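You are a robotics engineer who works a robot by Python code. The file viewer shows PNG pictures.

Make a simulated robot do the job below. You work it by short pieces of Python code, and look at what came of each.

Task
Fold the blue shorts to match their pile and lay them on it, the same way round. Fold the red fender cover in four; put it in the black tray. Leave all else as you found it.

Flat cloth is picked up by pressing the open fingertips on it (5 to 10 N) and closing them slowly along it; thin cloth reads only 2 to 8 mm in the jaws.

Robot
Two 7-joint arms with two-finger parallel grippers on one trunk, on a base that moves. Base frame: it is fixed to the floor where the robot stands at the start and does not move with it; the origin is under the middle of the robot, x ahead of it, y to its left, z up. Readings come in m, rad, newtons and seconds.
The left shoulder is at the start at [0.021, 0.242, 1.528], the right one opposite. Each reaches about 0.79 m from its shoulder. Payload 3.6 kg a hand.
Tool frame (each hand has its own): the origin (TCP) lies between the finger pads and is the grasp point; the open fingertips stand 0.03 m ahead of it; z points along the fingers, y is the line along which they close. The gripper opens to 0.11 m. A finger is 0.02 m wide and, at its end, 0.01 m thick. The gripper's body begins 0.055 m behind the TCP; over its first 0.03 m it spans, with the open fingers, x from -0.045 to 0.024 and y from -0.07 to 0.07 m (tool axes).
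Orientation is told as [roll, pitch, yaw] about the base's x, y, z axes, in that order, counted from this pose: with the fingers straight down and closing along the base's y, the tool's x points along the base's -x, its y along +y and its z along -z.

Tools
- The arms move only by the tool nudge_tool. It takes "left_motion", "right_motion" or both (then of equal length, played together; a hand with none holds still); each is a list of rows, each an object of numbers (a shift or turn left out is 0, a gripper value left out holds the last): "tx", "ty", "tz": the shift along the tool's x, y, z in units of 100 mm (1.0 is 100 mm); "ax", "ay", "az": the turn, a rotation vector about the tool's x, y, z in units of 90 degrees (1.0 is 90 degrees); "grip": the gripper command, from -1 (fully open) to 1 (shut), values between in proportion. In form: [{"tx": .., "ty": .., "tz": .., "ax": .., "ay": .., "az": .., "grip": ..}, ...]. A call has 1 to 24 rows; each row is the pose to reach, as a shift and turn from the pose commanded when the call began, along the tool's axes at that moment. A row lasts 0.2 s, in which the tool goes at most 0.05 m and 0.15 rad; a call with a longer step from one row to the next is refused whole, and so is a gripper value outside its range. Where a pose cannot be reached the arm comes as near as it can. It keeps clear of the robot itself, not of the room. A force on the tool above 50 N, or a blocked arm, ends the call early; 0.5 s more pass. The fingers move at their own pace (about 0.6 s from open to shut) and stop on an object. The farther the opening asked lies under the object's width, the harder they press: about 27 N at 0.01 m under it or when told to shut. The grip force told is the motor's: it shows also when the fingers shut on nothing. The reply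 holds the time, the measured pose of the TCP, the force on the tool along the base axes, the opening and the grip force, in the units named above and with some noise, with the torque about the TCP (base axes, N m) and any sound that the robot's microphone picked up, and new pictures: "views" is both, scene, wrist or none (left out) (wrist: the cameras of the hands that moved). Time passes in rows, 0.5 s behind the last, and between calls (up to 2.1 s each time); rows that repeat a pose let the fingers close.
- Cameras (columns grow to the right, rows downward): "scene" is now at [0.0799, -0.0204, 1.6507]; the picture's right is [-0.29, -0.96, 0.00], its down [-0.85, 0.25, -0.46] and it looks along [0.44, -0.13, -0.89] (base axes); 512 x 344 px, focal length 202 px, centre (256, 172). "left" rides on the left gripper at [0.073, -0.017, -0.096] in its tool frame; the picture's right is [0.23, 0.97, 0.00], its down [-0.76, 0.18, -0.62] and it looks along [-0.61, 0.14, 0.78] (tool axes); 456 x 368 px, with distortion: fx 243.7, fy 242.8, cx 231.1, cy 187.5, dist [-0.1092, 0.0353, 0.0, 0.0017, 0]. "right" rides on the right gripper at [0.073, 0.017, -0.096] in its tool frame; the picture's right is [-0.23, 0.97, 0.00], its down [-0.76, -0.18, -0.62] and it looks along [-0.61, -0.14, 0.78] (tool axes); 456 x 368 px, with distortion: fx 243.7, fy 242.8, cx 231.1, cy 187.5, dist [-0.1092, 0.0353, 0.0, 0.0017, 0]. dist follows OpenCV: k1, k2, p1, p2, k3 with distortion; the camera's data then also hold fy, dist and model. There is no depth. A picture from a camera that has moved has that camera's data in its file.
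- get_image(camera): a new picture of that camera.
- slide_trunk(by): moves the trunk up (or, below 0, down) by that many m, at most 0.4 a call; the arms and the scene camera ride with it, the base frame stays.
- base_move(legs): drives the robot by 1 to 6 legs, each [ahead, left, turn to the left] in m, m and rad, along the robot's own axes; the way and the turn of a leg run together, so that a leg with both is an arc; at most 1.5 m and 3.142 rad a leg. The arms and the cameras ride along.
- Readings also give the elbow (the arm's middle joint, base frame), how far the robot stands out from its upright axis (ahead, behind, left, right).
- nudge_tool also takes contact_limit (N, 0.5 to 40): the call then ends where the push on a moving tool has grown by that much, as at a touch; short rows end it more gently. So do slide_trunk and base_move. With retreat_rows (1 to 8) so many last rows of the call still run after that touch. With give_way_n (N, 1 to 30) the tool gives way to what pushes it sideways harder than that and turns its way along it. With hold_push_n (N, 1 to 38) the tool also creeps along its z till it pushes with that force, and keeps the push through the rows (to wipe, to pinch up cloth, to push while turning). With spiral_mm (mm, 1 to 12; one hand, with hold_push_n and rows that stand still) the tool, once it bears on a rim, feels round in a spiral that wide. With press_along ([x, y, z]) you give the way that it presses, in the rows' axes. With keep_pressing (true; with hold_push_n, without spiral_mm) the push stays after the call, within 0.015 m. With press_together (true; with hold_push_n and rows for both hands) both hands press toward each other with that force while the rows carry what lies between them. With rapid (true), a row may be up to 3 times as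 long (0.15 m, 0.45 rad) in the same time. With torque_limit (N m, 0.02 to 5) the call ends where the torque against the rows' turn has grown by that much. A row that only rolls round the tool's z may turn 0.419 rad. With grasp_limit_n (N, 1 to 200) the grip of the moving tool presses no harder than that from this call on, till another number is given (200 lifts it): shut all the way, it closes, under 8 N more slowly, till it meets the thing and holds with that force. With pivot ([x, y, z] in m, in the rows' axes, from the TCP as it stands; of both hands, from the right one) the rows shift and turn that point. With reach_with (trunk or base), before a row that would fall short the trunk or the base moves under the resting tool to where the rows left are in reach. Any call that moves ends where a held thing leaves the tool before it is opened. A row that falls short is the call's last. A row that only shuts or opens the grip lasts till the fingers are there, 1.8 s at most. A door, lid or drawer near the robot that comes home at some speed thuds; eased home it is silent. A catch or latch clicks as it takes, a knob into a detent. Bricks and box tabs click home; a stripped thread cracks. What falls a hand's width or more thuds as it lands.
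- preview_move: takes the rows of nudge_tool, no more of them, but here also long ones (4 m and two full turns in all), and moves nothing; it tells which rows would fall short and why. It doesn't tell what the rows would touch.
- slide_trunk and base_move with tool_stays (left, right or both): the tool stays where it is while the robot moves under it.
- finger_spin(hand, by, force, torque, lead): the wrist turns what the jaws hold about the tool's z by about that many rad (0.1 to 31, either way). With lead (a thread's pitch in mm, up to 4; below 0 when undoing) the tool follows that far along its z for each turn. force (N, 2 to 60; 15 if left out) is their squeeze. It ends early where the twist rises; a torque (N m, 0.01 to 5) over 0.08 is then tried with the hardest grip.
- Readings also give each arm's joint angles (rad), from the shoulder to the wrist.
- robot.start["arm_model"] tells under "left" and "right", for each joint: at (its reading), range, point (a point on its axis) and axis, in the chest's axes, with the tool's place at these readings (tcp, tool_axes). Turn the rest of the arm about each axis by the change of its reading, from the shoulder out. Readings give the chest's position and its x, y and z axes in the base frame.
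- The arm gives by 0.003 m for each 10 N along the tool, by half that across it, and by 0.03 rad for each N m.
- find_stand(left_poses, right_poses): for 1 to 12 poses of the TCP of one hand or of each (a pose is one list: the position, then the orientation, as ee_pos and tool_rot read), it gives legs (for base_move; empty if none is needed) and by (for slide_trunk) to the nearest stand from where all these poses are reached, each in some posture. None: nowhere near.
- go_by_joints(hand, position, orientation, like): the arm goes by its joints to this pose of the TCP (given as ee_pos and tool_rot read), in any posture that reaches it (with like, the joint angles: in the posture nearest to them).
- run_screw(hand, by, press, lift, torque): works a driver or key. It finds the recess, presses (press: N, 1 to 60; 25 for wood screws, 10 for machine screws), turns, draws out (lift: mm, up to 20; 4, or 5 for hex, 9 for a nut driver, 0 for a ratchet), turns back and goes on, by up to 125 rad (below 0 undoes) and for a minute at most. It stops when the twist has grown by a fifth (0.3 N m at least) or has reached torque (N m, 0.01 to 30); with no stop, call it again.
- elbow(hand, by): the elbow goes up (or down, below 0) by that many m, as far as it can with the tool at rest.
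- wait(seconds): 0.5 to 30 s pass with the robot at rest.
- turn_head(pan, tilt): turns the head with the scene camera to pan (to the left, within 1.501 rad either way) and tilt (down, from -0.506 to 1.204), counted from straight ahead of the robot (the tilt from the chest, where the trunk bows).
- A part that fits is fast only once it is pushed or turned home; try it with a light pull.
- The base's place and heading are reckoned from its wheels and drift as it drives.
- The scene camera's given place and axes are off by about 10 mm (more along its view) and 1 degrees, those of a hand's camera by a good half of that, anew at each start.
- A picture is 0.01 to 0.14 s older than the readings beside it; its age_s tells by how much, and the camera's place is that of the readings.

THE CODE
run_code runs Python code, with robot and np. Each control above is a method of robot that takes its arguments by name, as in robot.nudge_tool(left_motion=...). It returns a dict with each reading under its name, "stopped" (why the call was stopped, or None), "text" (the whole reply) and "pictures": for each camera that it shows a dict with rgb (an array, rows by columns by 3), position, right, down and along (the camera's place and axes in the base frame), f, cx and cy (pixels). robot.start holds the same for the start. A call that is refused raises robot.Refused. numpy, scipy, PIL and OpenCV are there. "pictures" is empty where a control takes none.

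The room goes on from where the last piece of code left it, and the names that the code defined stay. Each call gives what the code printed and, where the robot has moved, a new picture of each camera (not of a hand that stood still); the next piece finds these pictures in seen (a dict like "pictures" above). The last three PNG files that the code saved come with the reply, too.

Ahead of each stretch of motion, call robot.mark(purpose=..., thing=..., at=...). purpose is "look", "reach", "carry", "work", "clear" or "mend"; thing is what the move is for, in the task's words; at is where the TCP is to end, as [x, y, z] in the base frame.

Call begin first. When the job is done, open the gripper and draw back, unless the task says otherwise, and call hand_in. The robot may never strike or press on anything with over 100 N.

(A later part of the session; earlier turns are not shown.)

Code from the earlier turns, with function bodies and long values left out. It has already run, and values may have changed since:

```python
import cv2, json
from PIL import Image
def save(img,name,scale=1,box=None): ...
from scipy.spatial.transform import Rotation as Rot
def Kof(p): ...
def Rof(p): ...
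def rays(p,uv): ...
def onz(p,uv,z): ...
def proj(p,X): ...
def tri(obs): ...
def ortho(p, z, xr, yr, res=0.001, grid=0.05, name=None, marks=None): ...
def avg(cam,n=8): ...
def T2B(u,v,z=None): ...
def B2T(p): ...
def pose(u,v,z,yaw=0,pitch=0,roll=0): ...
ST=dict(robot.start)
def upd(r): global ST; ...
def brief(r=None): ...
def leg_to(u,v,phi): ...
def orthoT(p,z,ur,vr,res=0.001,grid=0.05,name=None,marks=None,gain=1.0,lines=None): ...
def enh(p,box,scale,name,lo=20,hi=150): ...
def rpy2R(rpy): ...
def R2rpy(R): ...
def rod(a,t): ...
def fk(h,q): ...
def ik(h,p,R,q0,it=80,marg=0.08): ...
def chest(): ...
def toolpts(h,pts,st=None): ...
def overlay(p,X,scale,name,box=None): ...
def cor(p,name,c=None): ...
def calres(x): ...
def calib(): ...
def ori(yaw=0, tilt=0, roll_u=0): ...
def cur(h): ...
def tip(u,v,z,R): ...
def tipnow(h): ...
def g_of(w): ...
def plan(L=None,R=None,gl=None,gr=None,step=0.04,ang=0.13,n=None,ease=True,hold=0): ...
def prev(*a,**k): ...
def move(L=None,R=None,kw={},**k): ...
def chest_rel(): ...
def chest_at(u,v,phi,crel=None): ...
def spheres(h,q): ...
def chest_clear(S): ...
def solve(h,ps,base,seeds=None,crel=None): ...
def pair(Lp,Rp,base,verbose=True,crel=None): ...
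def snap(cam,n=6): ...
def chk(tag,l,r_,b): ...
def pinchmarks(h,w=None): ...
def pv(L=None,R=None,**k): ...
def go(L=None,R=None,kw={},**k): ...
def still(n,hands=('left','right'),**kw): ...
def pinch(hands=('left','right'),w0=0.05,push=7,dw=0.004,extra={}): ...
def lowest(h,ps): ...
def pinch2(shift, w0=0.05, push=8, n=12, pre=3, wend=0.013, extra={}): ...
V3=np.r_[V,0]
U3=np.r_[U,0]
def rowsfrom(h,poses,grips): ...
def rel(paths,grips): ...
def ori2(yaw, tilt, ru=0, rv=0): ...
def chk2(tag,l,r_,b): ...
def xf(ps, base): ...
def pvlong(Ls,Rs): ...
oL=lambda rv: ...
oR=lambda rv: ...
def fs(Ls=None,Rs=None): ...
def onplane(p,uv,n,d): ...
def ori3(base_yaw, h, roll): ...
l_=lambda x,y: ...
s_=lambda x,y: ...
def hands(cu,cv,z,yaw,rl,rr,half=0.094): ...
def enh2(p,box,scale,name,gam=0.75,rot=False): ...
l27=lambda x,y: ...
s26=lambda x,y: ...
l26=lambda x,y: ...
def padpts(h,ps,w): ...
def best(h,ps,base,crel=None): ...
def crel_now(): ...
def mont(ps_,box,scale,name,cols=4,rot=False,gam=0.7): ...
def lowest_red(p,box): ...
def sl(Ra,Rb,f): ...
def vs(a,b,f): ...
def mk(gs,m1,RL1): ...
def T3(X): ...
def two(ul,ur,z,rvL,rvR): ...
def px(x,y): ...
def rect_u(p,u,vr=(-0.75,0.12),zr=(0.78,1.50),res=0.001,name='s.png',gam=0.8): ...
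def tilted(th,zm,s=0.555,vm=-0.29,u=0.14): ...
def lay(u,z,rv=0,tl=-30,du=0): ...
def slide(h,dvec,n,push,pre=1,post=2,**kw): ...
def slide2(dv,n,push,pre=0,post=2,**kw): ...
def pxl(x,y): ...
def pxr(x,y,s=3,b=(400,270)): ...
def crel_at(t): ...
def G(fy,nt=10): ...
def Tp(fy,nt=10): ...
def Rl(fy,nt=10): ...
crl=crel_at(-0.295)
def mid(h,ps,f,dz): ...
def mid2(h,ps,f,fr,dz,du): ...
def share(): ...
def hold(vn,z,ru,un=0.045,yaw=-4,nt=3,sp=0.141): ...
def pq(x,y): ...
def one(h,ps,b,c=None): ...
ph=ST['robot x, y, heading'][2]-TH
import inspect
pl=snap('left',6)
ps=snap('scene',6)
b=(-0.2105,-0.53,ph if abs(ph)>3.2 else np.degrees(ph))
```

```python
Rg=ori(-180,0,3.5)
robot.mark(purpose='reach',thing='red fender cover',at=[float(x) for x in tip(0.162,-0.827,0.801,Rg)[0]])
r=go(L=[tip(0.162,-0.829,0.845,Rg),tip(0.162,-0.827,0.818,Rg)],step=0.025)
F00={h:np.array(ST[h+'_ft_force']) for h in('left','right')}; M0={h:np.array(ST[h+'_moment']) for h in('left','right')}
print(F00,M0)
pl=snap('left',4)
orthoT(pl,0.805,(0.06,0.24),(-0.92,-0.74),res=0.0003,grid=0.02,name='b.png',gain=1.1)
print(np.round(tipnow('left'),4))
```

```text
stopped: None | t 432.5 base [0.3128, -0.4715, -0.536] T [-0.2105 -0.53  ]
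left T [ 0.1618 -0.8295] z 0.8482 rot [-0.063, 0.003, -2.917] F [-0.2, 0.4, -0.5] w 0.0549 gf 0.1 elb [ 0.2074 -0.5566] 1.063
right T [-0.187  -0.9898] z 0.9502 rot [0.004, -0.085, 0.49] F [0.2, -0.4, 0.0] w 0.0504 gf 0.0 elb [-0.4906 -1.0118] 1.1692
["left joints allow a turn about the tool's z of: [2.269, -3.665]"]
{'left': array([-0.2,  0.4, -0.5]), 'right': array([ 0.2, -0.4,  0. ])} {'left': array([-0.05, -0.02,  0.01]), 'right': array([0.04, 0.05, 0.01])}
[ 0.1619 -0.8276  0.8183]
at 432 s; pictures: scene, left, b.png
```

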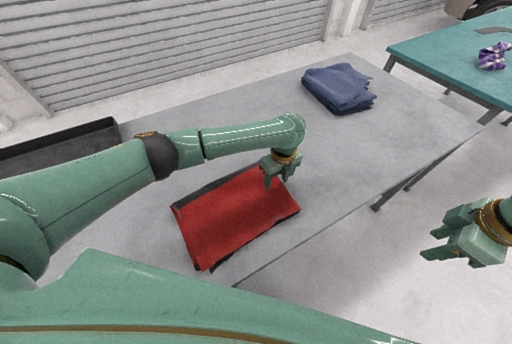

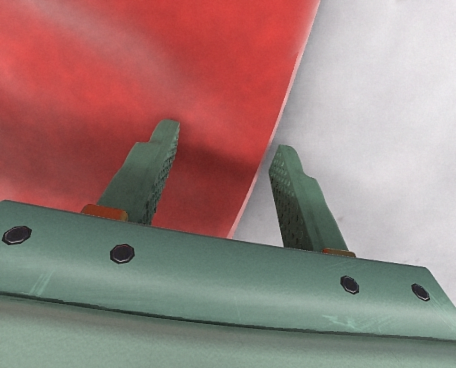

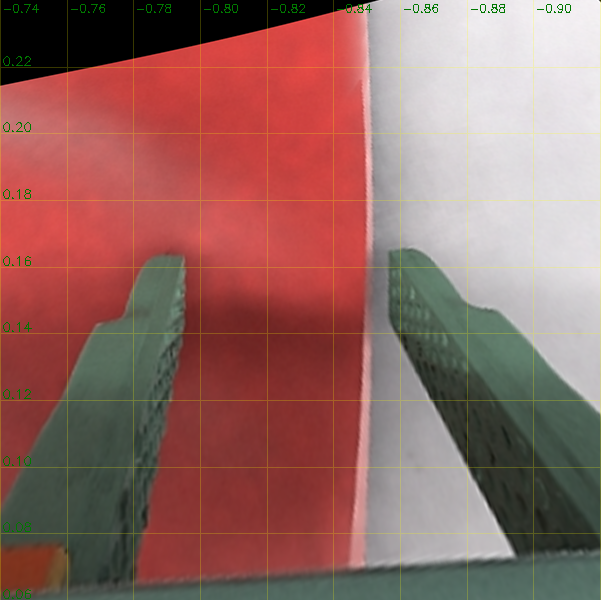

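```python
p_,R_=cur('left')
d=(-0.002*V3+np.array([0,0,-0.012]))@R_*10
rows=[dict(tx=float(d[0]*f),ty=float(d[1]*f),tz=float(d[2]*f)) for f in (0.5,0.9,1,1,1,1,1,1)]
r=upd(robot.nudge_tool(left_motion=rows,hold_push_n=7.5,keep_pressing=True)); brief(r)
F=np.array(ST['left_ft_force'])-F00['left']; M=np.array(ST['left_moment'])-M0['left']; p,R=cur('left')
Mc=M-np.cross(0.03*R[:,2],F); off=np.cross([0,0,1.],Mc)/F[2]
print(F,M,'offset u %.4f v %.4f'%(off@U3,off@V3),np.round(tipnow('left'),4))
```

```text
stopped: None | t 434.2 base [0.3128, -0.4715, -0.536] T [-0.2105 -0.53  ]
left T [ 0.1625 -0.8309] z 0.8313 rot [-0.061, 0.005, -2.915] F [0.7, 2.4, 6.7] w 0.0546 gf 0.2 elb [ 0.2007 -0.5583] 1.057
right T [-0.1872 -0.9894] z 0.9503 rot [0.004, -0.085, 0.49] F [0.2, -0.3, 0.2] w 0.0504 gf 0.1 elb [-0.4906 -1.0118] 1.1692
[0.9 2.  7.2] [-0.02  0.02  0.04] offset u -0.0090 v -0.0112 [ 0.1627 -0.8291  0.8014]
at 434 s; pictures: scene, left
```

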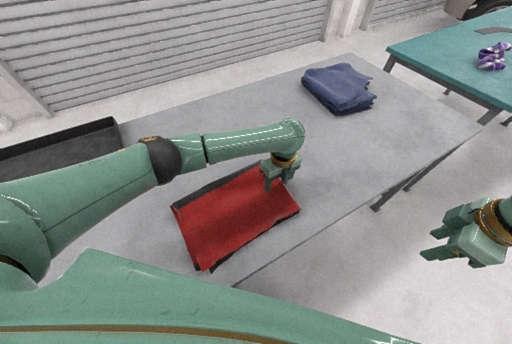

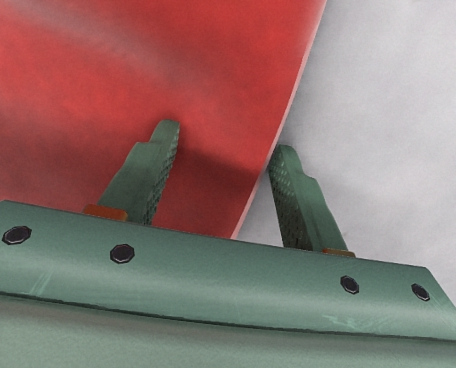

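```python
p0_,R0_=cur('left'); t0=p0_+0.03*R0_[:,2]
yv=lambda R:R[:,1]*np.sign(R[:,1]@V3)
w0=0.055; Pin=t0+yv(R0_)*w0/2
poses=[];gr=[]
for w in np.linspace(w0,0.014,13)[1:]:
    ro=np.degrees(np.arcsin(0.0036/(w+0.01)))
    ro=max(ro,3.5)
    Rr=Rot.from_rotvec(U3*np.radians(ro-3.5)).as_matrix()@R0_
    if (Rr[:,2]@V3)<(R0_[:,2]@V3)-1e-6: raise SystemExit('sign')
    t=Pin-yv(Rr)*w/2
    poses.append((t-0.03*Rr[:,2],Rr)); gr.append(g_of(w))
poses+= [poses[-1]]*3; gr+=[1.0]*3
rows=rowsfrom('left',poses,gr)
print([np.round([r_['ty'],r_['tz'],r_['ax']*90,r_['ay']*90],3).tolist() for r_ in rows[::3]])
robot.mark(purpose='reach',thing='red fender cover',at=[float(x) for x in poses[-1][0]])
r=upd(robot.nudge_tool(left_motion=rows,hold_push_n=7.5)); brief(r)
print(np.round(tipnow('left'),4))
pl=snap('left',4); enh2(pl,(80,40,380,280),3,'a.png',0.8)
```

```text
[[-0.017, 0.0, 0.0, 0.0], [-0.066, 0.002, 0.521, -0.001], [-0.112, 0.004, 1.527, -0.002], [-0.154, 0.006, 3.205, -0.004], [-0.178, 0.007, 5.127, -0.006]]
stopped: None | t 437.8 base [0.3128, -0.4715, -0.536] T [-0.2105 -0.53  ]
left T [ 0.1617 -0.8135] z 0.8312 rot [-0.154, 0.002, -2.918] F [-1.7, 1.1, 8.2] w 0.0105 gf 26.0 elb [ 0.2029 -0.5585] 1.06
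right T [-0.1874 -0.9894] z 0.9504 rot [0.004, -0.085, 0.49] F [0.1, -0.2, -0.2] w 0.0504 gf 0.1 elb [-0.4906 -1.0118] 1.1692
[ 0.1618 -0.8089  0.8016]
at 438 s; pictures: scene, left, a.png
```

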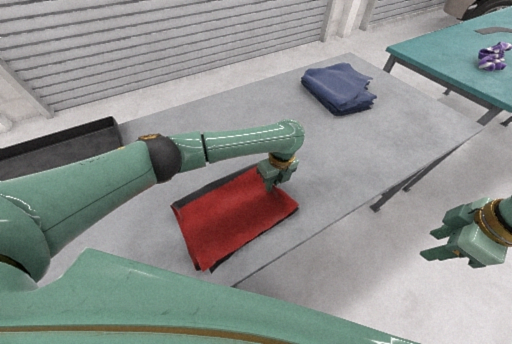

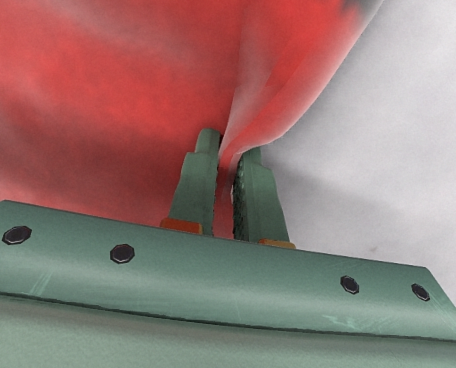

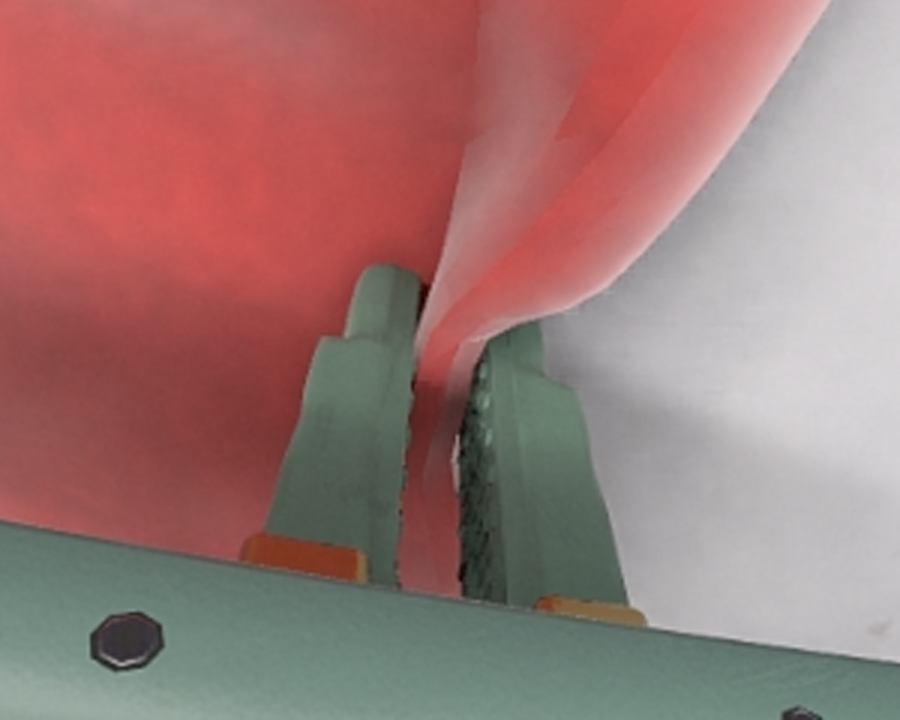

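```python
b=(-0.2105,-0.53,-43.5)
def det(h,ps,b):
    s=solve(h,ps,b,crel=crl)
    if not s: return None
    o=s[0]; return (round(o['cc'],3),round(o['jm'],2),round(o['tz'],3))
for u,v,z,tl in ((0.162,-0.74,1.0,0),(0.165,-0.70,1.1,-4),(0.18,-0.68,1.15,-6),(0.22,-0.68,1.19,-8),(0.26,-0.68,1.20,-8),(0.30,-0.66,1.20,-8),(0.4,-0.66,1.2,-10),(0.5,-0.65,1.2,-10),(0.555,-0.65,1.19,-10)):
    print((u,v,z,tl),det('left',tip(u,v,z,ori(-180,tl,0)),b))
for b2 in ((-0.185,-0.28,-43),(-0.185,-0.32,-43),(-0.185,-0.24,-43)):
    print(b2,[det('left',tip(0.575,v,z,ori(-180,tl,ru)),b2) for v,z,tl,ru in((-0.40,1.19,-10,0),(-0.40,1.12,-10,-5),(-0.30,1.02,-9,-10),(-0.2,0.92,-8,-15),(-0.088,0.82,-8,-18),(-0.05,0.82,-8,0),(-0.05,0.95,-8,0))])
print(ST['chest position'],ST['trunk travel left (down, up)'])
```

```text
(0.162, -0.74, 1.0, 0) (np.float64(0.131), np.float64(0.54), np.float64(0.307))
(0.165, -0.7, 1.1, -4) (np.float64(0.14), np.float64(0.39), np.float64(0.398))
(0.18, -0.68, 1.15, -6) (np.float64(0.144), np.float64(0.21), np.float64(0.408))
(0.22, -0.68, 1.19, -8) (np.float64(0.145), np.float64(0.11), np.float64(0.414))
(0.26, -0.68, 1.2, -8) (np.float64(0.148), np.float64(0.11), np.float64(0.413))
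(0.3, -0.66, 1.2, -8) (np.float64(0.156), np.float64(0.13), np.float64(0.41))
(0.4, -0.66, 1.2, -10) (np.float64(0.155), np.float64(0.32), np.float64(0.404))
(0.5, -0.65, 1.2, -10) (np.float64(0.144), np.float64(0.38), np.float64(0.402))
(0.555, -0.65, 1.19, -10) (np.float64(0.111), np.float64(0.22), np.float64(0.409))
(-0.185, -0.28, -43) [(np.float64(0.116), np.float64(0.36), np.float64(0.403)), (np.float64(0.145), np.float64(0.77), np.float64(0.389)), (np.float64(0.175), np.float64(0.96), np.float64(0.325)), (np.float64(0.184), np.float64(0.92), np.float64(0.274)), (np.float64(0.186), np.float64(0.33), np.float64(0.184)), (np.float64(0.185), np.float64(0.58), np.float64(0.194)), (np.float64(0.196), np.float64(0.82), np.float64(0.308))]
(-0.185, -0.32, -43) [(np.float64(0.141), np.float64(0.5), np.float64(0.402)), (np.float64(0.158), np.float64(0.78), np.float64(0.388)), (np.float64(0.182), np.float64(0.96), np.float64(0.328)), (np.float64(0.189), np.float64(0.83), np.float64(0.285)), (np.float64(0.187), np.float64(0.2), np.float64(0.184)), (np.float64(0.187), np.float64(0.45), np.float64(0.194)), (np.float64(0.199), np.float64(0.69), np.float64(0.324))]
(-0.185, -0.24, -43) [None, (np.float64(0.126), np.float64(0.53), np.float64(0.387)), (np.float64(0.167), np.float64(0.95), np.float64(0.324)), (np.float64(0.178), np.float64(0.99), np.float64(0.265)), (np.float64(0.183), np.float64(0.45), np.float64(0.184)), (np.float64(0.181), np.float64(0.69), np.float64(0.194)), (np.float64(0.191), np.float64(0.94), np.float64(0.291))]
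[0.3438, -0.4923, 1.2333] [-0.347, 0.417]
at 438 s; pictures: none, as the robot has not moved
```

```python
W=[tip(0.162,-0.795,0.86,ori(-180,0,7)),tip(0.163,-0.735,0.99,ori(-180,-2,3)),tip(0.18,-0.675,1.10,ori(-180,-5,0)),tip(0.27,-0.655,1.165,ori(-180,-8,0)),tip(0.38,-0.65,1.185,ori(-180,-8,0))]
robot.mark(purpose='carry',thing='red fender cover',at=[float(x) for x in W[-1][0]])
r=go(L=W,step=0.028)
if r is not None:
    ps=snap('scene',4); pl=snap('left',4)
    enh2(ps,(0,0,512,344),2,'c.png',0.8); enh2(pl,(0,0,456,368),2,'a.png',0.8)
```

```text
stopped: None | t 442.7 base [0.3128, -0.4715, -0.536] T [-0.2105 -0.53  ]
left T [ 0.3769 -0.6476] z 1.2108 rot [0.007, 0.136, -2.911] F [-0.6, 0.5, -1.7] w 0.0102 gf 25.2 elb [ 0.3027 -0.3806] 1.294
right T [-0.1867 -0.9898] z 0.9502 rot [0.004, -0.085, 0.49] F [0.1, 0.0, -0.4] w 0.0504 gf 0.1 elb [-0.4906 -1.0118] 1.1692
["left joints allow a turn about the tool's z of: [2.618, -4.363]"]
at 445 s; pictures: scene, left, c.png, a.png
```

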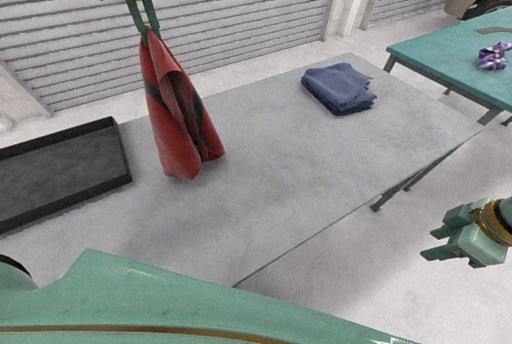

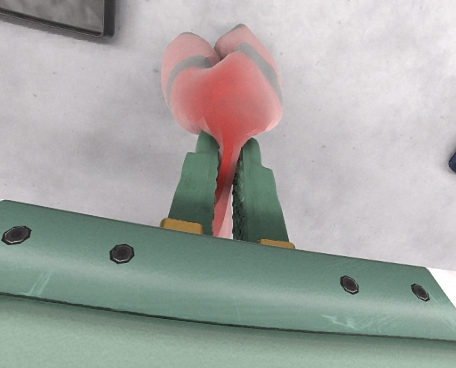

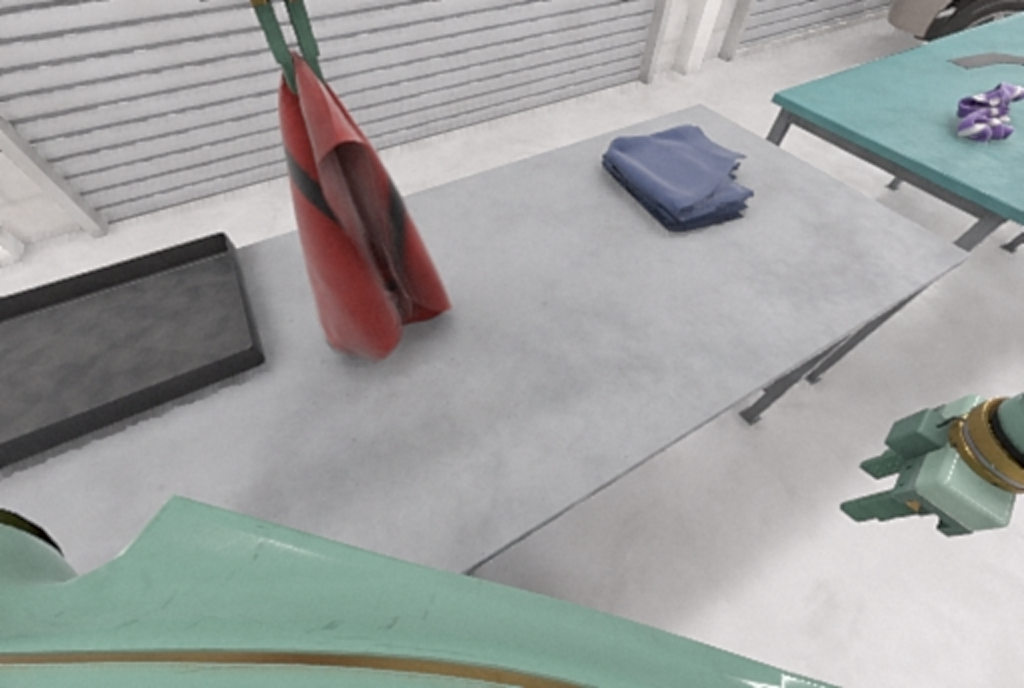

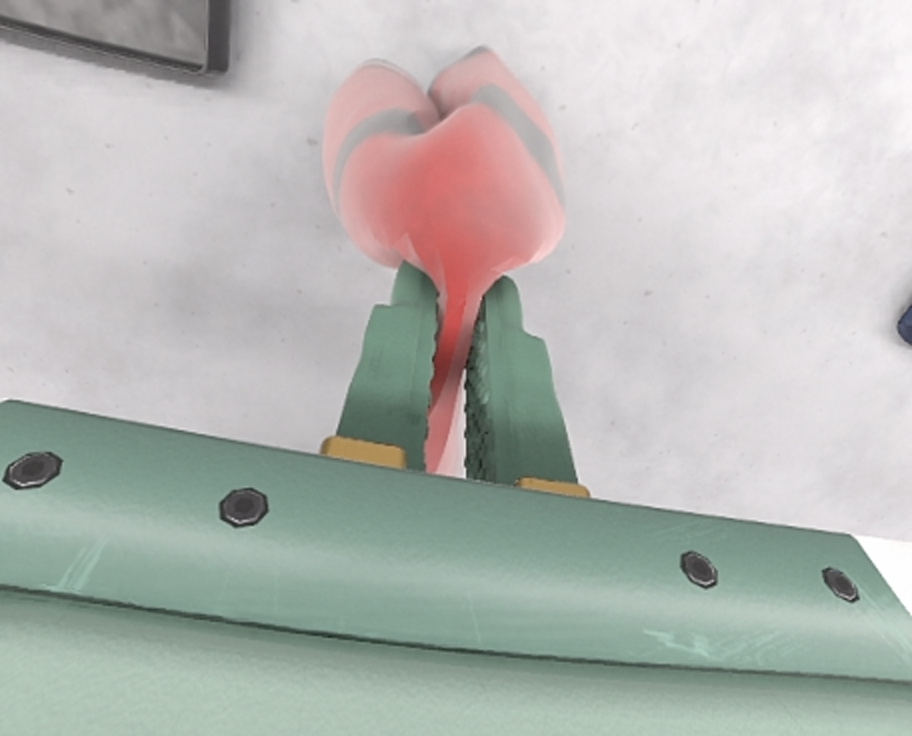

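```python
ps=snap('scene',12); pl=snap('left',10)
enh2(ps,(120,10,250,200),6,'c.png',0.65)
enh2(pl,(140,10,310,160),6,'a.png',1.6)
o=np.array(ps['position'])
for uv in [(150,32),(187,179),(168,176),(199,170),(224,153),(204,161),(162,83),(176,71),(168,108),(143,74)]:
    r_=rays(ps,np.array([uv],float))[0]
    out=[]
    for z in (0.80,0.85,0.9,1.0,1.05,1.1,1.18):
        X=o+r_*(z-o[2])/r_[2]; out.append(np.round(B2T(X),3).tolist())
    print(uv,out)
print(np.round(tipnow('left'),3))
```

```text
(150, 32) [[1.583, -0.762], [1.434, -0.749], [1.286, -0.735], [0.988, -0.708], [0.84, -0.694], [0.691, -0.681], [0.453, -0.659]]
(187, 179) [[0.333, -0.593], [0.295, -0.594], [0.257, -0.595], [0.18, -0.598], [0.142, -0.599], [0.104, -0.601], [0.042, -0.603]]
(168, 176) [[0.377, -0.541], [0.335, -0.547], [0.293, -0.553], [0.208, -0.565], [0.166, -0.571], [0.124, -0.577], [0.057, -0.586]]
(199, 170) [[0.349, -0.641], [0.309, -0.638], [0.269, -0.635], [0.19, -0.629], [0.15, -0.626], [0.111, -0.623], [0.047, -0.619]]
(224, 153) [[0.376, -0.748], [0.334, -0.735], [0.292, -0.723], [0.208, -0.698], [0.166, -0.686], [0.123, -0.674], [0.056, -0.654]]
(204, 161) [[0.377, -0.67], [0.335, -0.665], [0.293, -0.659], [0.208, -0.648], [0.166, -0.643], [0.124, -0.637], [0.057, -0.629]]
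(162, 83) [[0.942, -0.671], [0.85, -0.666], [0.758, -0.66], [0.574, -0.649], [0.482, -0.644], [0.39, -0.638], [0.242, -0.629]]
(176, 71) [[1.018, -0.765], [0.919, -0.751], [0.82, -0.738], [0.623, -0.71], [0.524, -0.696], [0.425, -0.682], [0.267, -0.66]]
(168, 108) [[0.735, -0.642], [0.661, -0.639], [0.587, -0.636], [0.44, -0.63], [0.366, -0.627], [0.292, -0.624], [0.174, -0.62]]
(143, 74) [[1.074, -0.608], [0.97, -0.608], [0.866, -0.608], [0.659, -0.608], [0.555, -0.608], [0.452, -0.608], [0.286, -0.608]]
[ 0.381 -0.648  1.181]
at 447 s; pictures: c.png, a.png
```

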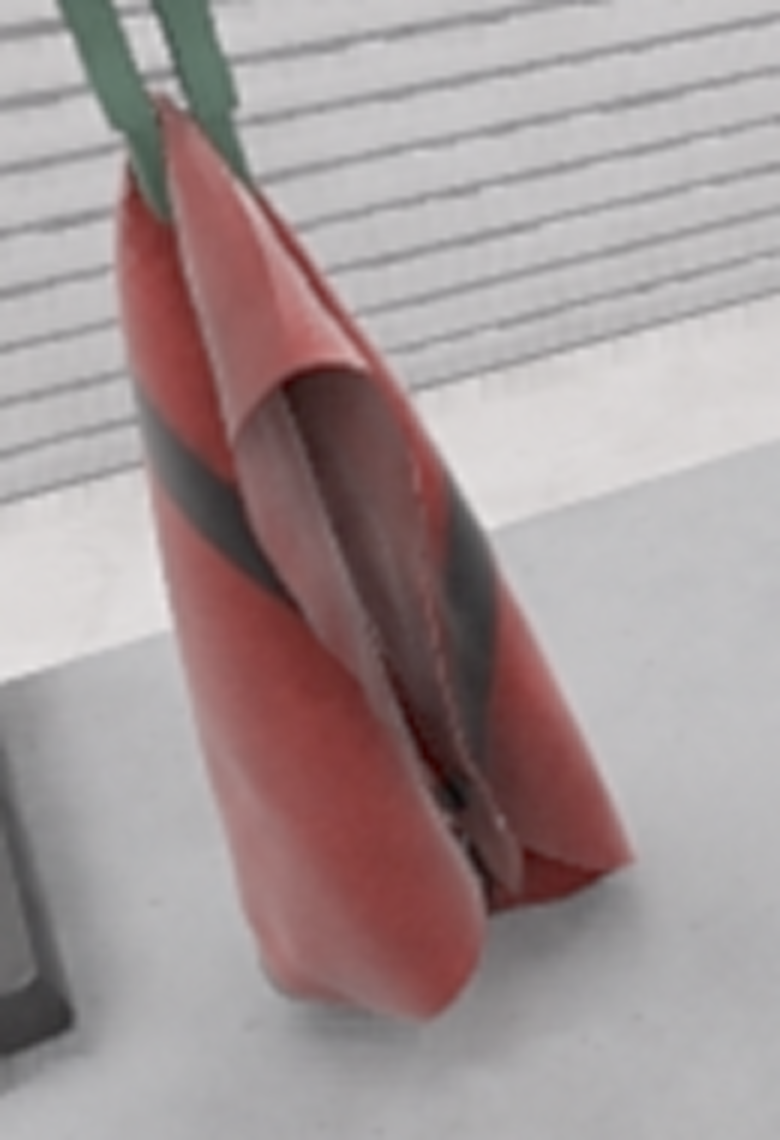

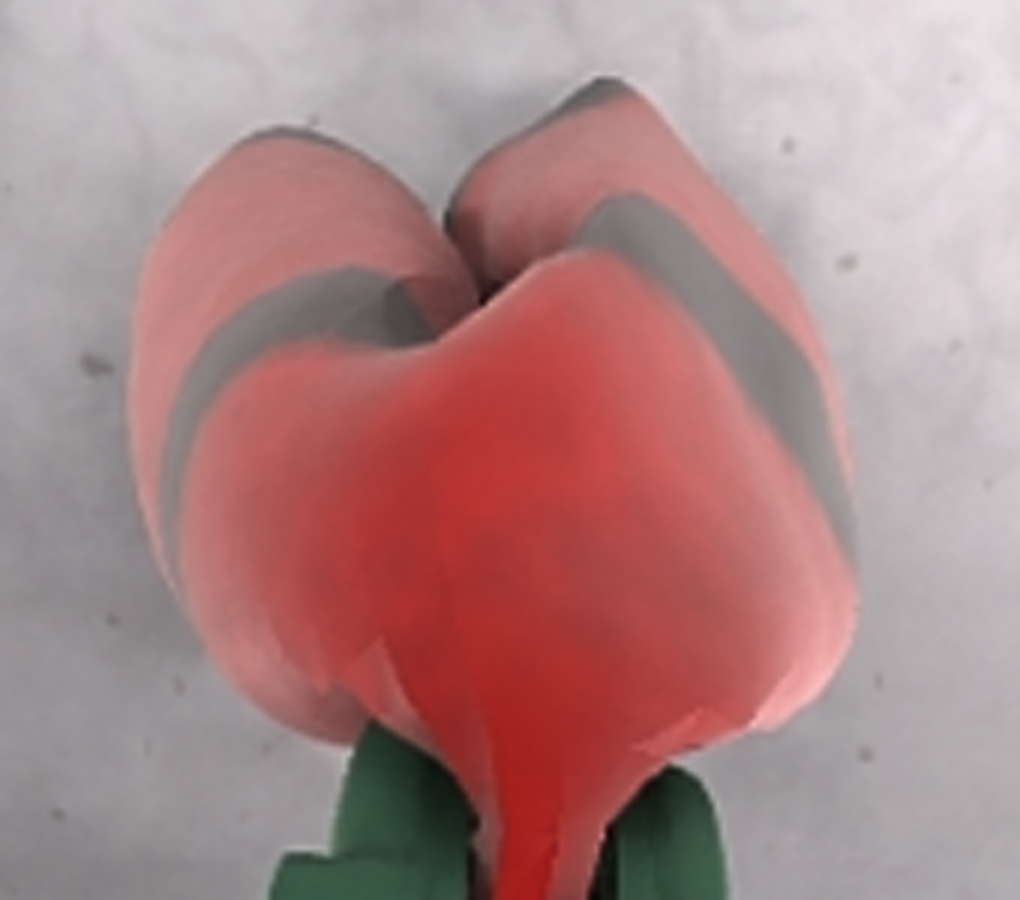

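```python
pics={k:v for k,v in globals().items() if isinstance(v,dict) and 'rgb' in v}
for k,v in pics.items(): print(k,np.array(v['rgb']).shape,np.round(B2T(v['position']),2),round(v['position'][2],2))
import os,glob
print(sorted(glob.glob('*.png')))
p=robot.start['pictures']['scene']
enh2(p,(0,0,512,344),2,'a.png',0.8)
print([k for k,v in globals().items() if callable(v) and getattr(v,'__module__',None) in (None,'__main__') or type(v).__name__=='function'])
```

```text
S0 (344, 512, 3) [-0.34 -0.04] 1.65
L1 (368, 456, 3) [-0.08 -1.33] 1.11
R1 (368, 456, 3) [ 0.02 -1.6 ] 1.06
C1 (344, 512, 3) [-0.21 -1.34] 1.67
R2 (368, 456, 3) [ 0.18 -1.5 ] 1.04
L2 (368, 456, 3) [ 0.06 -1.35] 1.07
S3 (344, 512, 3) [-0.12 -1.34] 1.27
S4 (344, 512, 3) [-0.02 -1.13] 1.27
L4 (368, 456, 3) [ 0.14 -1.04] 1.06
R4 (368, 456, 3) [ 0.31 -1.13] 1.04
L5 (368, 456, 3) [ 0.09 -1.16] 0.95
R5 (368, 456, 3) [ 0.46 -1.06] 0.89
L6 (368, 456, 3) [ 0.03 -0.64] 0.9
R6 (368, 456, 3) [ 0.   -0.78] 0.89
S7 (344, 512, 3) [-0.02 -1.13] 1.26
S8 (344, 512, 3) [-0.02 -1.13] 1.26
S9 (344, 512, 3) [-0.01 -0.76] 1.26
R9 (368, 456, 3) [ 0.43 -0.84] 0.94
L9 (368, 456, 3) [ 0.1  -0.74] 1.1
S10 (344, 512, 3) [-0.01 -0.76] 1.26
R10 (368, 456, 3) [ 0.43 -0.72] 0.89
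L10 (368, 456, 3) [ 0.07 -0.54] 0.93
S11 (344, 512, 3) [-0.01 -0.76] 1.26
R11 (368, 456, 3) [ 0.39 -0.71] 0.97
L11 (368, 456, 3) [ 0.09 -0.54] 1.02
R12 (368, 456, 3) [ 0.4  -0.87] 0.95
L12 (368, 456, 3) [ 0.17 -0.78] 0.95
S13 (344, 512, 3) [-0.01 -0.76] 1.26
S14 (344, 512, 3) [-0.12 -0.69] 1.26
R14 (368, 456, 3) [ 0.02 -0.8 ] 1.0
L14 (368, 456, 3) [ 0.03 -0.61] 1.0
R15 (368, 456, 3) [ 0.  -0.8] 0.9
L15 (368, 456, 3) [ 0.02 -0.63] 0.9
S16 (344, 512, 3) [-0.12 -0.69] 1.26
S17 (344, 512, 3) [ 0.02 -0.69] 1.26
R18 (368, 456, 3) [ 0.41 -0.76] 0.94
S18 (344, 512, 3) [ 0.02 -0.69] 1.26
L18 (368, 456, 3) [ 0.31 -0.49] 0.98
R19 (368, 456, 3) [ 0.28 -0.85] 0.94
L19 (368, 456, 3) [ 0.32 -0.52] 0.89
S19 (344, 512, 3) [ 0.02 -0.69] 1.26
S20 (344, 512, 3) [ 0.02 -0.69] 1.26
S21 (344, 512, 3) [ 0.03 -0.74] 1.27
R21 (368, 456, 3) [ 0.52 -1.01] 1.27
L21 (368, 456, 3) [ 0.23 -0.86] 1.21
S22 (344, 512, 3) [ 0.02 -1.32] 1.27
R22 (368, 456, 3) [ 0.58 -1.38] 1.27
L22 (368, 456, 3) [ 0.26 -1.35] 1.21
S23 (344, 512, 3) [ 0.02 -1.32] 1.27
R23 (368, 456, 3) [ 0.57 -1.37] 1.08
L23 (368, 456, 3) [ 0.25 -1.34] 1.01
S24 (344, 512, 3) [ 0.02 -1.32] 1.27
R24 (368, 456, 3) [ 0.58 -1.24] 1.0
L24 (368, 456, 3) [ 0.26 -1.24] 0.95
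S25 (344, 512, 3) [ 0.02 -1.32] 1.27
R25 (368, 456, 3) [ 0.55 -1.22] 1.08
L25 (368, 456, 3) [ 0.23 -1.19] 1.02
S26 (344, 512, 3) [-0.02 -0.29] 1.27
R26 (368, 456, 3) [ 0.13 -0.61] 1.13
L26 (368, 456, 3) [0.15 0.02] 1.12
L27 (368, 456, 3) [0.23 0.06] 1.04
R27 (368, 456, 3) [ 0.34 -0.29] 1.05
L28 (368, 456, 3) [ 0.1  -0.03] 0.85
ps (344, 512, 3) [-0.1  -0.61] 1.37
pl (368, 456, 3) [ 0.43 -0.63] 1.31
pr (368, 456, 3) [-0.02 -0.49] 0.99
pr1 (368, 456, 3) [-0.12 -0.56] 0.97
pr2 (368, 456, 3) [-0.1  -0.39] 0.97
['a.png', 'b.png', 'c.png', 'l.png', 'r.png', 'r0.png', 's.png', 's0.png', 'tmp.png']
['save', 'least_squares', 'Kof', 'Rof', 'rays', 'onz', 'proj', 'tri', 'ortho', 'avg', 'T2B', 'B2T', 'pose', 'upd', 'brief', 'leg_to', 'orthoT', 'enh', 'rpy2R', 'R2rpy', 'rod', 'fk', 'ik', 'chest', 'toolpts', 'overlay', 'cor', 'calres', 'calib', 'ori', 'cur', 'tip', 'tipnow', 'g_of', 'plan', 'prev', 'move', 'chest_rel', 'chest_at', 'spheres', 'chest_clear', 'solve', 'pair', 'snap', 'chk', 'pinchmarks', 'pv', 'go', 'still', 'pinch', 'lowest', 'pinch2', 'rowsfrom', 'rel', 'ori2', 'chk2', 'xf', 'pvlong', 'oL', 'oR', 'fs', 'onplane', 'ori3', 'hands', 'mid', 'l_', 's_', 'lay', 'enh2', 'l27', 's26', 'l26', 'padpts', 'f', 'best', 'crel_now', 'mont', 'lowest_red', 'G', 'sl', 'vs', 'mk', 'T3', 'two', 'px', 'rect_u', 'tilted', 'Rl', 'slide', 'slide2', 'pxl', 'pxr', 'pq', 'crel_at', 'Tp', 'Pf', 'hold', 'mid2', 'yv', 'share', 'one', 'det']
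at 447 s; pictures: a.png
```

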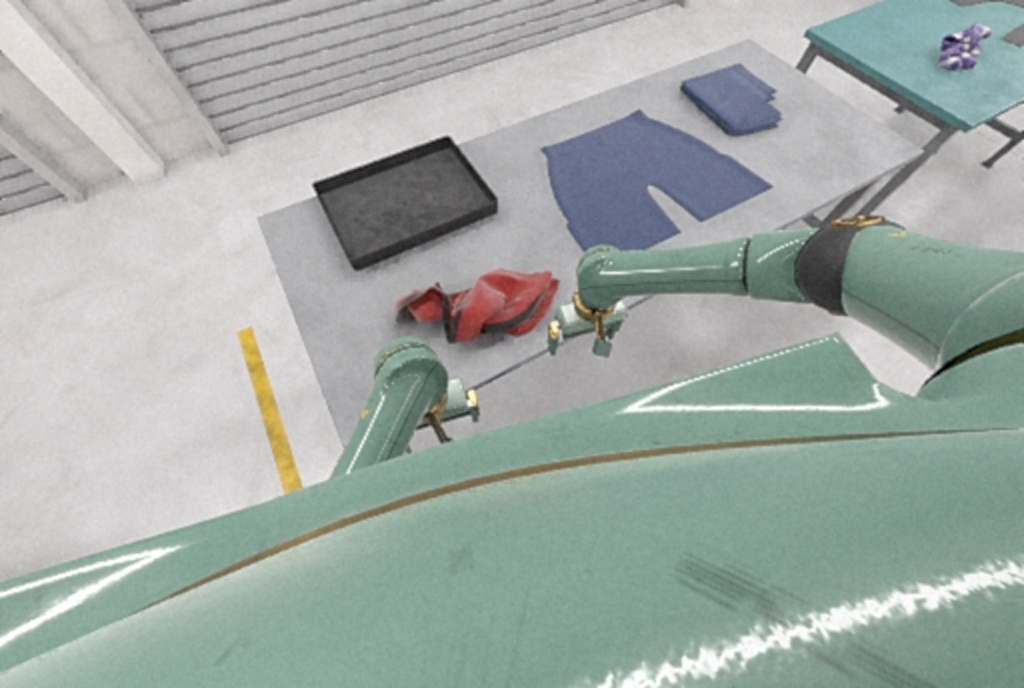

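```python
def small(a,h=300): 
    a=np.array(a).astype(np.uint8); return cv2.resize(a,(int(a.shape[1]*h/a.shape[0]),h))
ims=[small(Image.open(n).convert('RGB')) for n in ('l.png','r.png','r0.png','s.png','s0.png','tmp.png')]
row=lambda L:np.hstack(L)
r1=row(ims[:3]); r2=row(ims[3:]); Wd=max(r1.shape[1],r2.shape[1])
pad=lambda a:np.pad(a,((0,0),(0,Wd-a.shape[1]),(0,0)))
Image.fromarray(np.vstack([pad(r1),pad(r2)])).save('a.png')
ims=[small(pics[k]['rgb']) for k in('S26','L27','R27','L28','pr','pr1')]
r1=row(ims[:3]); r2=row(ims[3:]); Wd=max(r1.shape[1],r2.shape[1])
Image.fromarray(np.vstack([pad(r1),pad(r2)])).save('b.png')
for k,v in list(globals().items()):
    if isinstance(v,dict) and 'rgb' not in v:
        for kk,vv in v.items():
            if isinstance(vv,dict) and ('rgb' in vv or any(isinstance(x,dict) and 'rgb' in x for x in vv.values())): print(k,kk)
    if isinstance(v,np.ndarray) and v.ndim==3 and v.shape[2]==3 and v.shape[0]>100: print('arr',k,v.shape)
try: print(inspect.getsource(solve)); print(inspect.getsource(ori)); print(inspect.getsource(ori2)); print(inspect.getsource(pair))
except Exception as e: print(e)
```

```text
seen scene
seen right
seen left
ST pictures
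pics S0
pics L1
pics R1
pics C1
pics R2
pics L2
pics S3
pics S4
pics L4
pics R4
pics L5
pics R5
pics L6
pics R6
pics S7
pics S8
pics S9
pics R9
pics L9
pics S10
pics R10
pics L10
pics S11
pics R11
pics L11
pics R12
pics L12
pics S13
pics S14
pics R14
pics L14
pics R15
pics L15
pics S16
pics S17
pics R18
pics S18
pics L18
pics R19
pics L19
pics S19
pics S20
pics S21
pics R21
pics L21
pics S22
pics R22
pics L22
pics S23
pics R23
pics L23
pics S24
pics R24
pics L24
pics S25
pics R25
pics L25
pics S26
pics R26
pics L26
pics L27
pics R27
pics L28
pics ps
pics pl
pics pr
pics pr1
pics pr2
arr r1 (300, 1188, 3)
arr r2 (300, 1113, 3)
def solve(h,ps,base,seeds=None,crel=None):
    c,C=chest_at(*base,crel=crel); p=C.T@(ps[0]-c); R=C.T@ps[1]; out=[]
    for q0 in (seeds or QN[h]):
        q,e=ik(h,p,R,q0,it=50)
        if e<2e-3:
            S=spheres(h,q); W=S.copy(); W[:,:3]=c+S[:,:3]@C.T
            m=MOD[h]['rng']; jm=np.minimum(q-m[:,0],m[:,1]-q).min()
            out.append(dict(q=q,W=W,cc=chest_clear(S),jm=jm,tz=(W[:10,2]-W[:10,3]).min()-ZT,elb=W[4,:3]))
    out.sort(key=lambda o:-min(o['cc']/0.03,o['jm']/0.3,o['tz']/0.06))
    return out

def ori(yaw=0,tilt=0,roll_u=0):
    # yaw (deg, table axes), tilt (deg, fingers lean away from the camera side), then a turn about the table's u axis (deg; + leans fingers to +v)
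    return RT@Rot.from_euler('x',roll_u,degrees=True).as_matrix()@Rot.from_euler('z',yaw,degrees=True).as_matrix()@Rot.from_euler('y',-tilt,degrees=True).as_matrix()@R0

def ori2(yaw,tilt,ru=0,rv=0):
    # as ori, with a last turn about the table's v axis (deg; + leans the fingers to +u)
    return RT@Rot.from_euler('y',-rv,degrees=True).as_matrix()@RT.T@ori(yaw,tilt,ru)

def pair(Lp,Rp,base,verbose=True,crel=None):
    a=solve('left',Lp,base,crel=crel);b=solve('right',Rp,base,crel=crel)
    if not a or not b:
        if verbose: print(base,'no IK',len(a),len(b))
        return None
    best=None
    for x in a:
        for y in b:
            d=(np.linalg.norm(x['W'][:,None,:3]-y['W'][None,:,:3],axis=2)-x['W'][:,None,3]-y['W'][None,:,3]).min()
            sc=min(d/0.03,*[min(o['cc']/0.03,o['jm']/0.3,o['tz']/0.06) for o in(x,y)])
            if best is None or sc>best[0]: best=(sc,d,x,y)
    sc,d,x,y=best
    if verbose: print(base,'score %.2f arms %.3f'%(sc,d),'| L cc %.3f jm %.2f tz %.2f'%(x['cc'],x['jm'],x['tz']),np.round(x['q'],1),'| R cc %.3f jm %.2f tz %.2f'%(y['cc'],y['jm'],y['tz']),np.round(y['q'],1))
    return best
at 447 s; pictures: a.png, b.png
```

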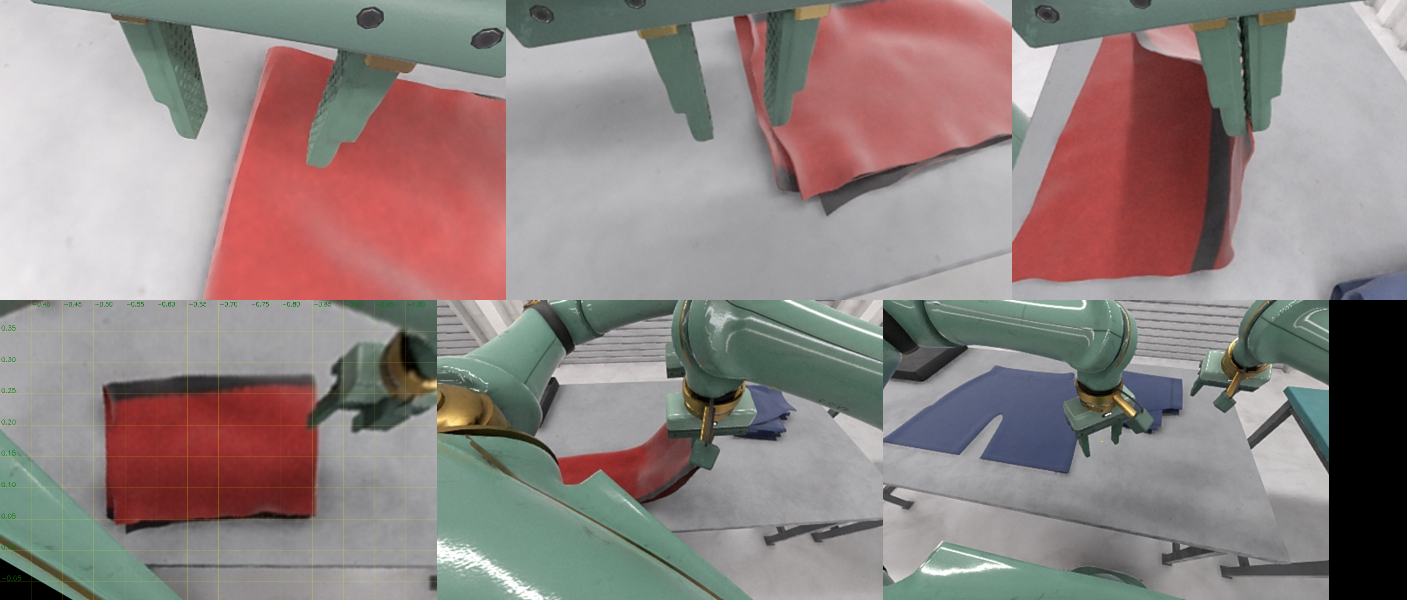

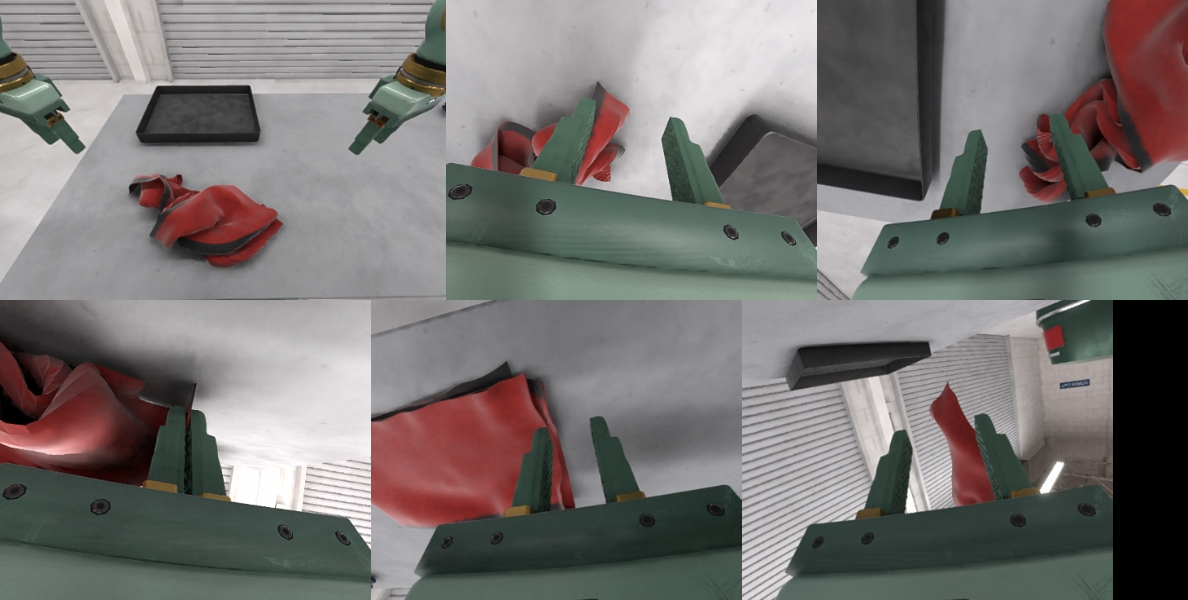

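```python
G_=T2B(*tipnow('left'))+np.array([0,0,0.015])
def sph(p,uv,d,far=True):
    o=np.array(p['position']); r_=rays(p,np.array([uv],float))[0]; r_=r_/np.linalg.norm(r_)
    b_=r_@(G_-o); disc=b_**2-((G_-o)@(G_-o)-d*d)
    if disc<0: return None
    return [np.round(T3(o+r_*(b_+s*np.sqrt(disc))),3) for s in(-1,1)]
for nm,uv,ds in(('stripe L',(198,57),(0.11,0.13,0.15)),('stripe R',(245,45),(0.11,0.13,0.15)),('tip L',(188,31),(0.3,0.34,0.38)),('tip R',(241,23),(0.3,0.34,0.38))):
    for d in ds: print(nm,d,sph(pl,uv,d)[1])
print('scene')
for nm,uv,ds in(('cape top',(171,72),(0.10,0.12)),('stripe L out',(143,80),(0.12,0.14,0.16)),('stripe L in',(167,107),(0.15,0.18,0.2)),('stripe R top',(196,92),(0.15,0.18)),('stripe R low',(200,135),(0.22,0.26,0.3)),('R corner',(225,153),(0.34,0.36,0.4)),('L bottom',(191,180),(0.34,0.36,0.4))):
    for d in ds: print(nm,d,sph(ps,uv,d))
r=robot.get_image(camera='right'); pr=r['pictures']['right']; enh2(pr,(0,0,456,368),1.5,'b.png',0.8)
```

```text
stripe L 0.11 [ 0.417 -0.615  1.097]
stripe L 0.13 [ 0.416 -0.614  1.076]
stripe L 0.15 [ 0.414 -0.612  1.054]
stripe R 0.11 [ 0.434 -0.649  1.1  ]
stripe R 0.13 [ 0.434 -0.651  1.077]
stripe R 0.15 [ 0.434 -0.652  1.056]
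tip L 0.3 [ 0.436 -0.581  0.909]
tip L 0.34 [ 0.437 -0.575  0.869]
tip L 0.38 [ 0.437 -0.57   0.828]
tip R 0.3 [ 0.463 -0.652  0.908]
tip R 0.34 [ 0.466 -0.654  0.867]
tip R 0.38 [ 0.47  -0.656  0.827]
scene
cape top 0.1 [array([ 0.284, -0.653,  1.172]), array([ 0.417, -0.669,  1.105])]
cape top 0.12 [array([ 0.262, -0.651,  1.183]), array([ 0.439, -0.671,  1.094])]
stripe L out 0.12 [array([ 0.271, -0.604,  1.178]), array([ 0.431, -0.602,  1.097])]
stripe L out 0.14 [array([ 0.248, -0.604,  1.19 ]), array([ 0.453, -0.602,  1.085])]
stripe L out 0.16 [array([ 0.227, -0.605,  1.2  ]), array([ 0.475, -0.602,  1.075])]
stripe L in 0.15 [array([ 0.247, -0.622,  1.133]), array([ 0.374, -0.626,  1.048])]
stripe L in 0.18 [array([ 0.207, -0.62 ,  1.16 ]), array([ 0.415, -0.628,  1.02 ])]
stripe L in 0.2 [array([ 0.184, -0.619,  1.175]), array([ 0.438, -0.629,  1.005])]
stripe R top 0.15 [array([ 0.243, -0.679,  1.147]), array([ 0.382, -0.708,  1.059])]
stripe R top 0.18 [array([ 0.204, -0.671,  1.172]), array([ 0.42 , -0.716,  1.034])]
stripe R low 0.22 [array([ 0.181, -0.653,  1.104]), array([ 0.3  , -0.672,  0.993])]
stripe R low 0.26 [array([ 0.124, -0.644,  1.157]), array([ 0.358, -0.681,  0.939])]
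stripe R low 0.3 [array([ 0.081, -0.637,  1.197]), array([ 0.4  , -0.688,  0.899])]
R corner 0.34 [array([ 0.041, -0.651,  1.198]), array([ 0.312, -0.732,  0.874])]
R corner 0.36 [array([ 0.022, -0.645,  1.22 ]), array([ 0.331, -0.738,  0.851])]
R corner 0.4 [array([-0.013, -0.634,  1.262]), array([ 0.366, -0.748,  0.809])]
L bottom 0.34 [array([ 0.044, -0.606,  1.173]), array([ 0.263, -0.604,  0.88 ])]
L bottom 0.36 [array([ 0.023, -0.607,  1.201]), array([ 0.284, -0.603,  0.852])]
L bottom 0.4 [array([-0.013, -0.607,  1.25 ]), array([ 0.321, -0.603,  0.803])]
at 447 s; pictures: b.png
```

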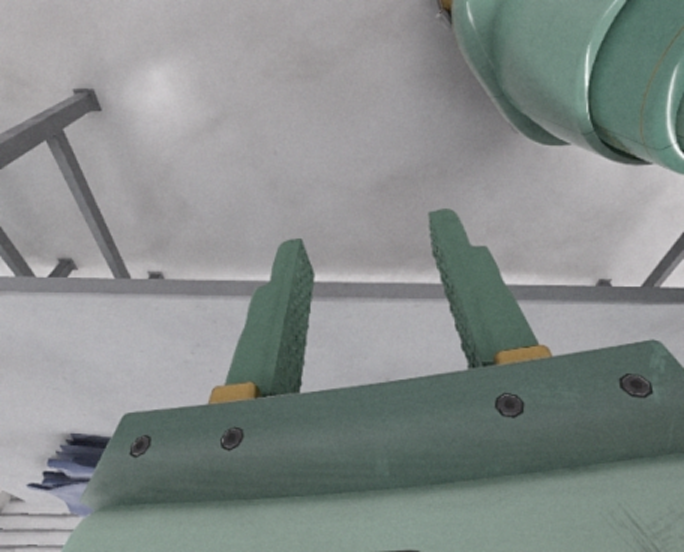

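```python
ps_h0,pl_h0=ps,pl
robot.mark(purpose='mend',thing='red fender cover',at=[float(x) for x in np.array(ST['left_ee_pos'])+[0,0,0.15]])
r=upd(robot.slide_trunk(by=0.15)); brief(r)
ps=snap('scene',10); pl=snap('left',8)
enh2(ps,(0,0,512,344),2,'b.png',0.8)
enh2(ps,(110,0,270,260),4.5,'c.png',0.65)
enh2(pl,(140,0,310,160),5,'a.png',1.6)
print(np.round(tipnow('left'),3),ps['position'],ST['chest position'],ST['chest axes'])
```

```text
stopped: None | t 449.1 base [0.3128, -0.4715, -0.536] T [-0.2105 -0.53  ]
left T [ 0.3775 -0.6475] z 1.3599 rot [0.007, 0.134, -2.911] F [0.1, 0.8, -1.6] w 0.0102 gf 25.3 elb [ 0.2795 -0.3794] 1.4589
right T [-0.1864 -0.9901] z 1.0996 rot [0.005, -0.086, 0.489] F [0.0, -0.2, -0.3] w 0.0504 gf 0.0 elb [-0.4916 -0.9991] 1.3088
[ 0.382 -0.648  1.33 ] [ 0.4059 -0.5037  1.5184] [0.3201, -0.478, 1.3839] [[0.8599, -0.5097, -0.0294], [0.5099, 0.8602, -0.0001], [0.0253, -0.0149, 0.9996]]
at 454 s; pictures: scene, right, left, b.png, c.png, a.png
```

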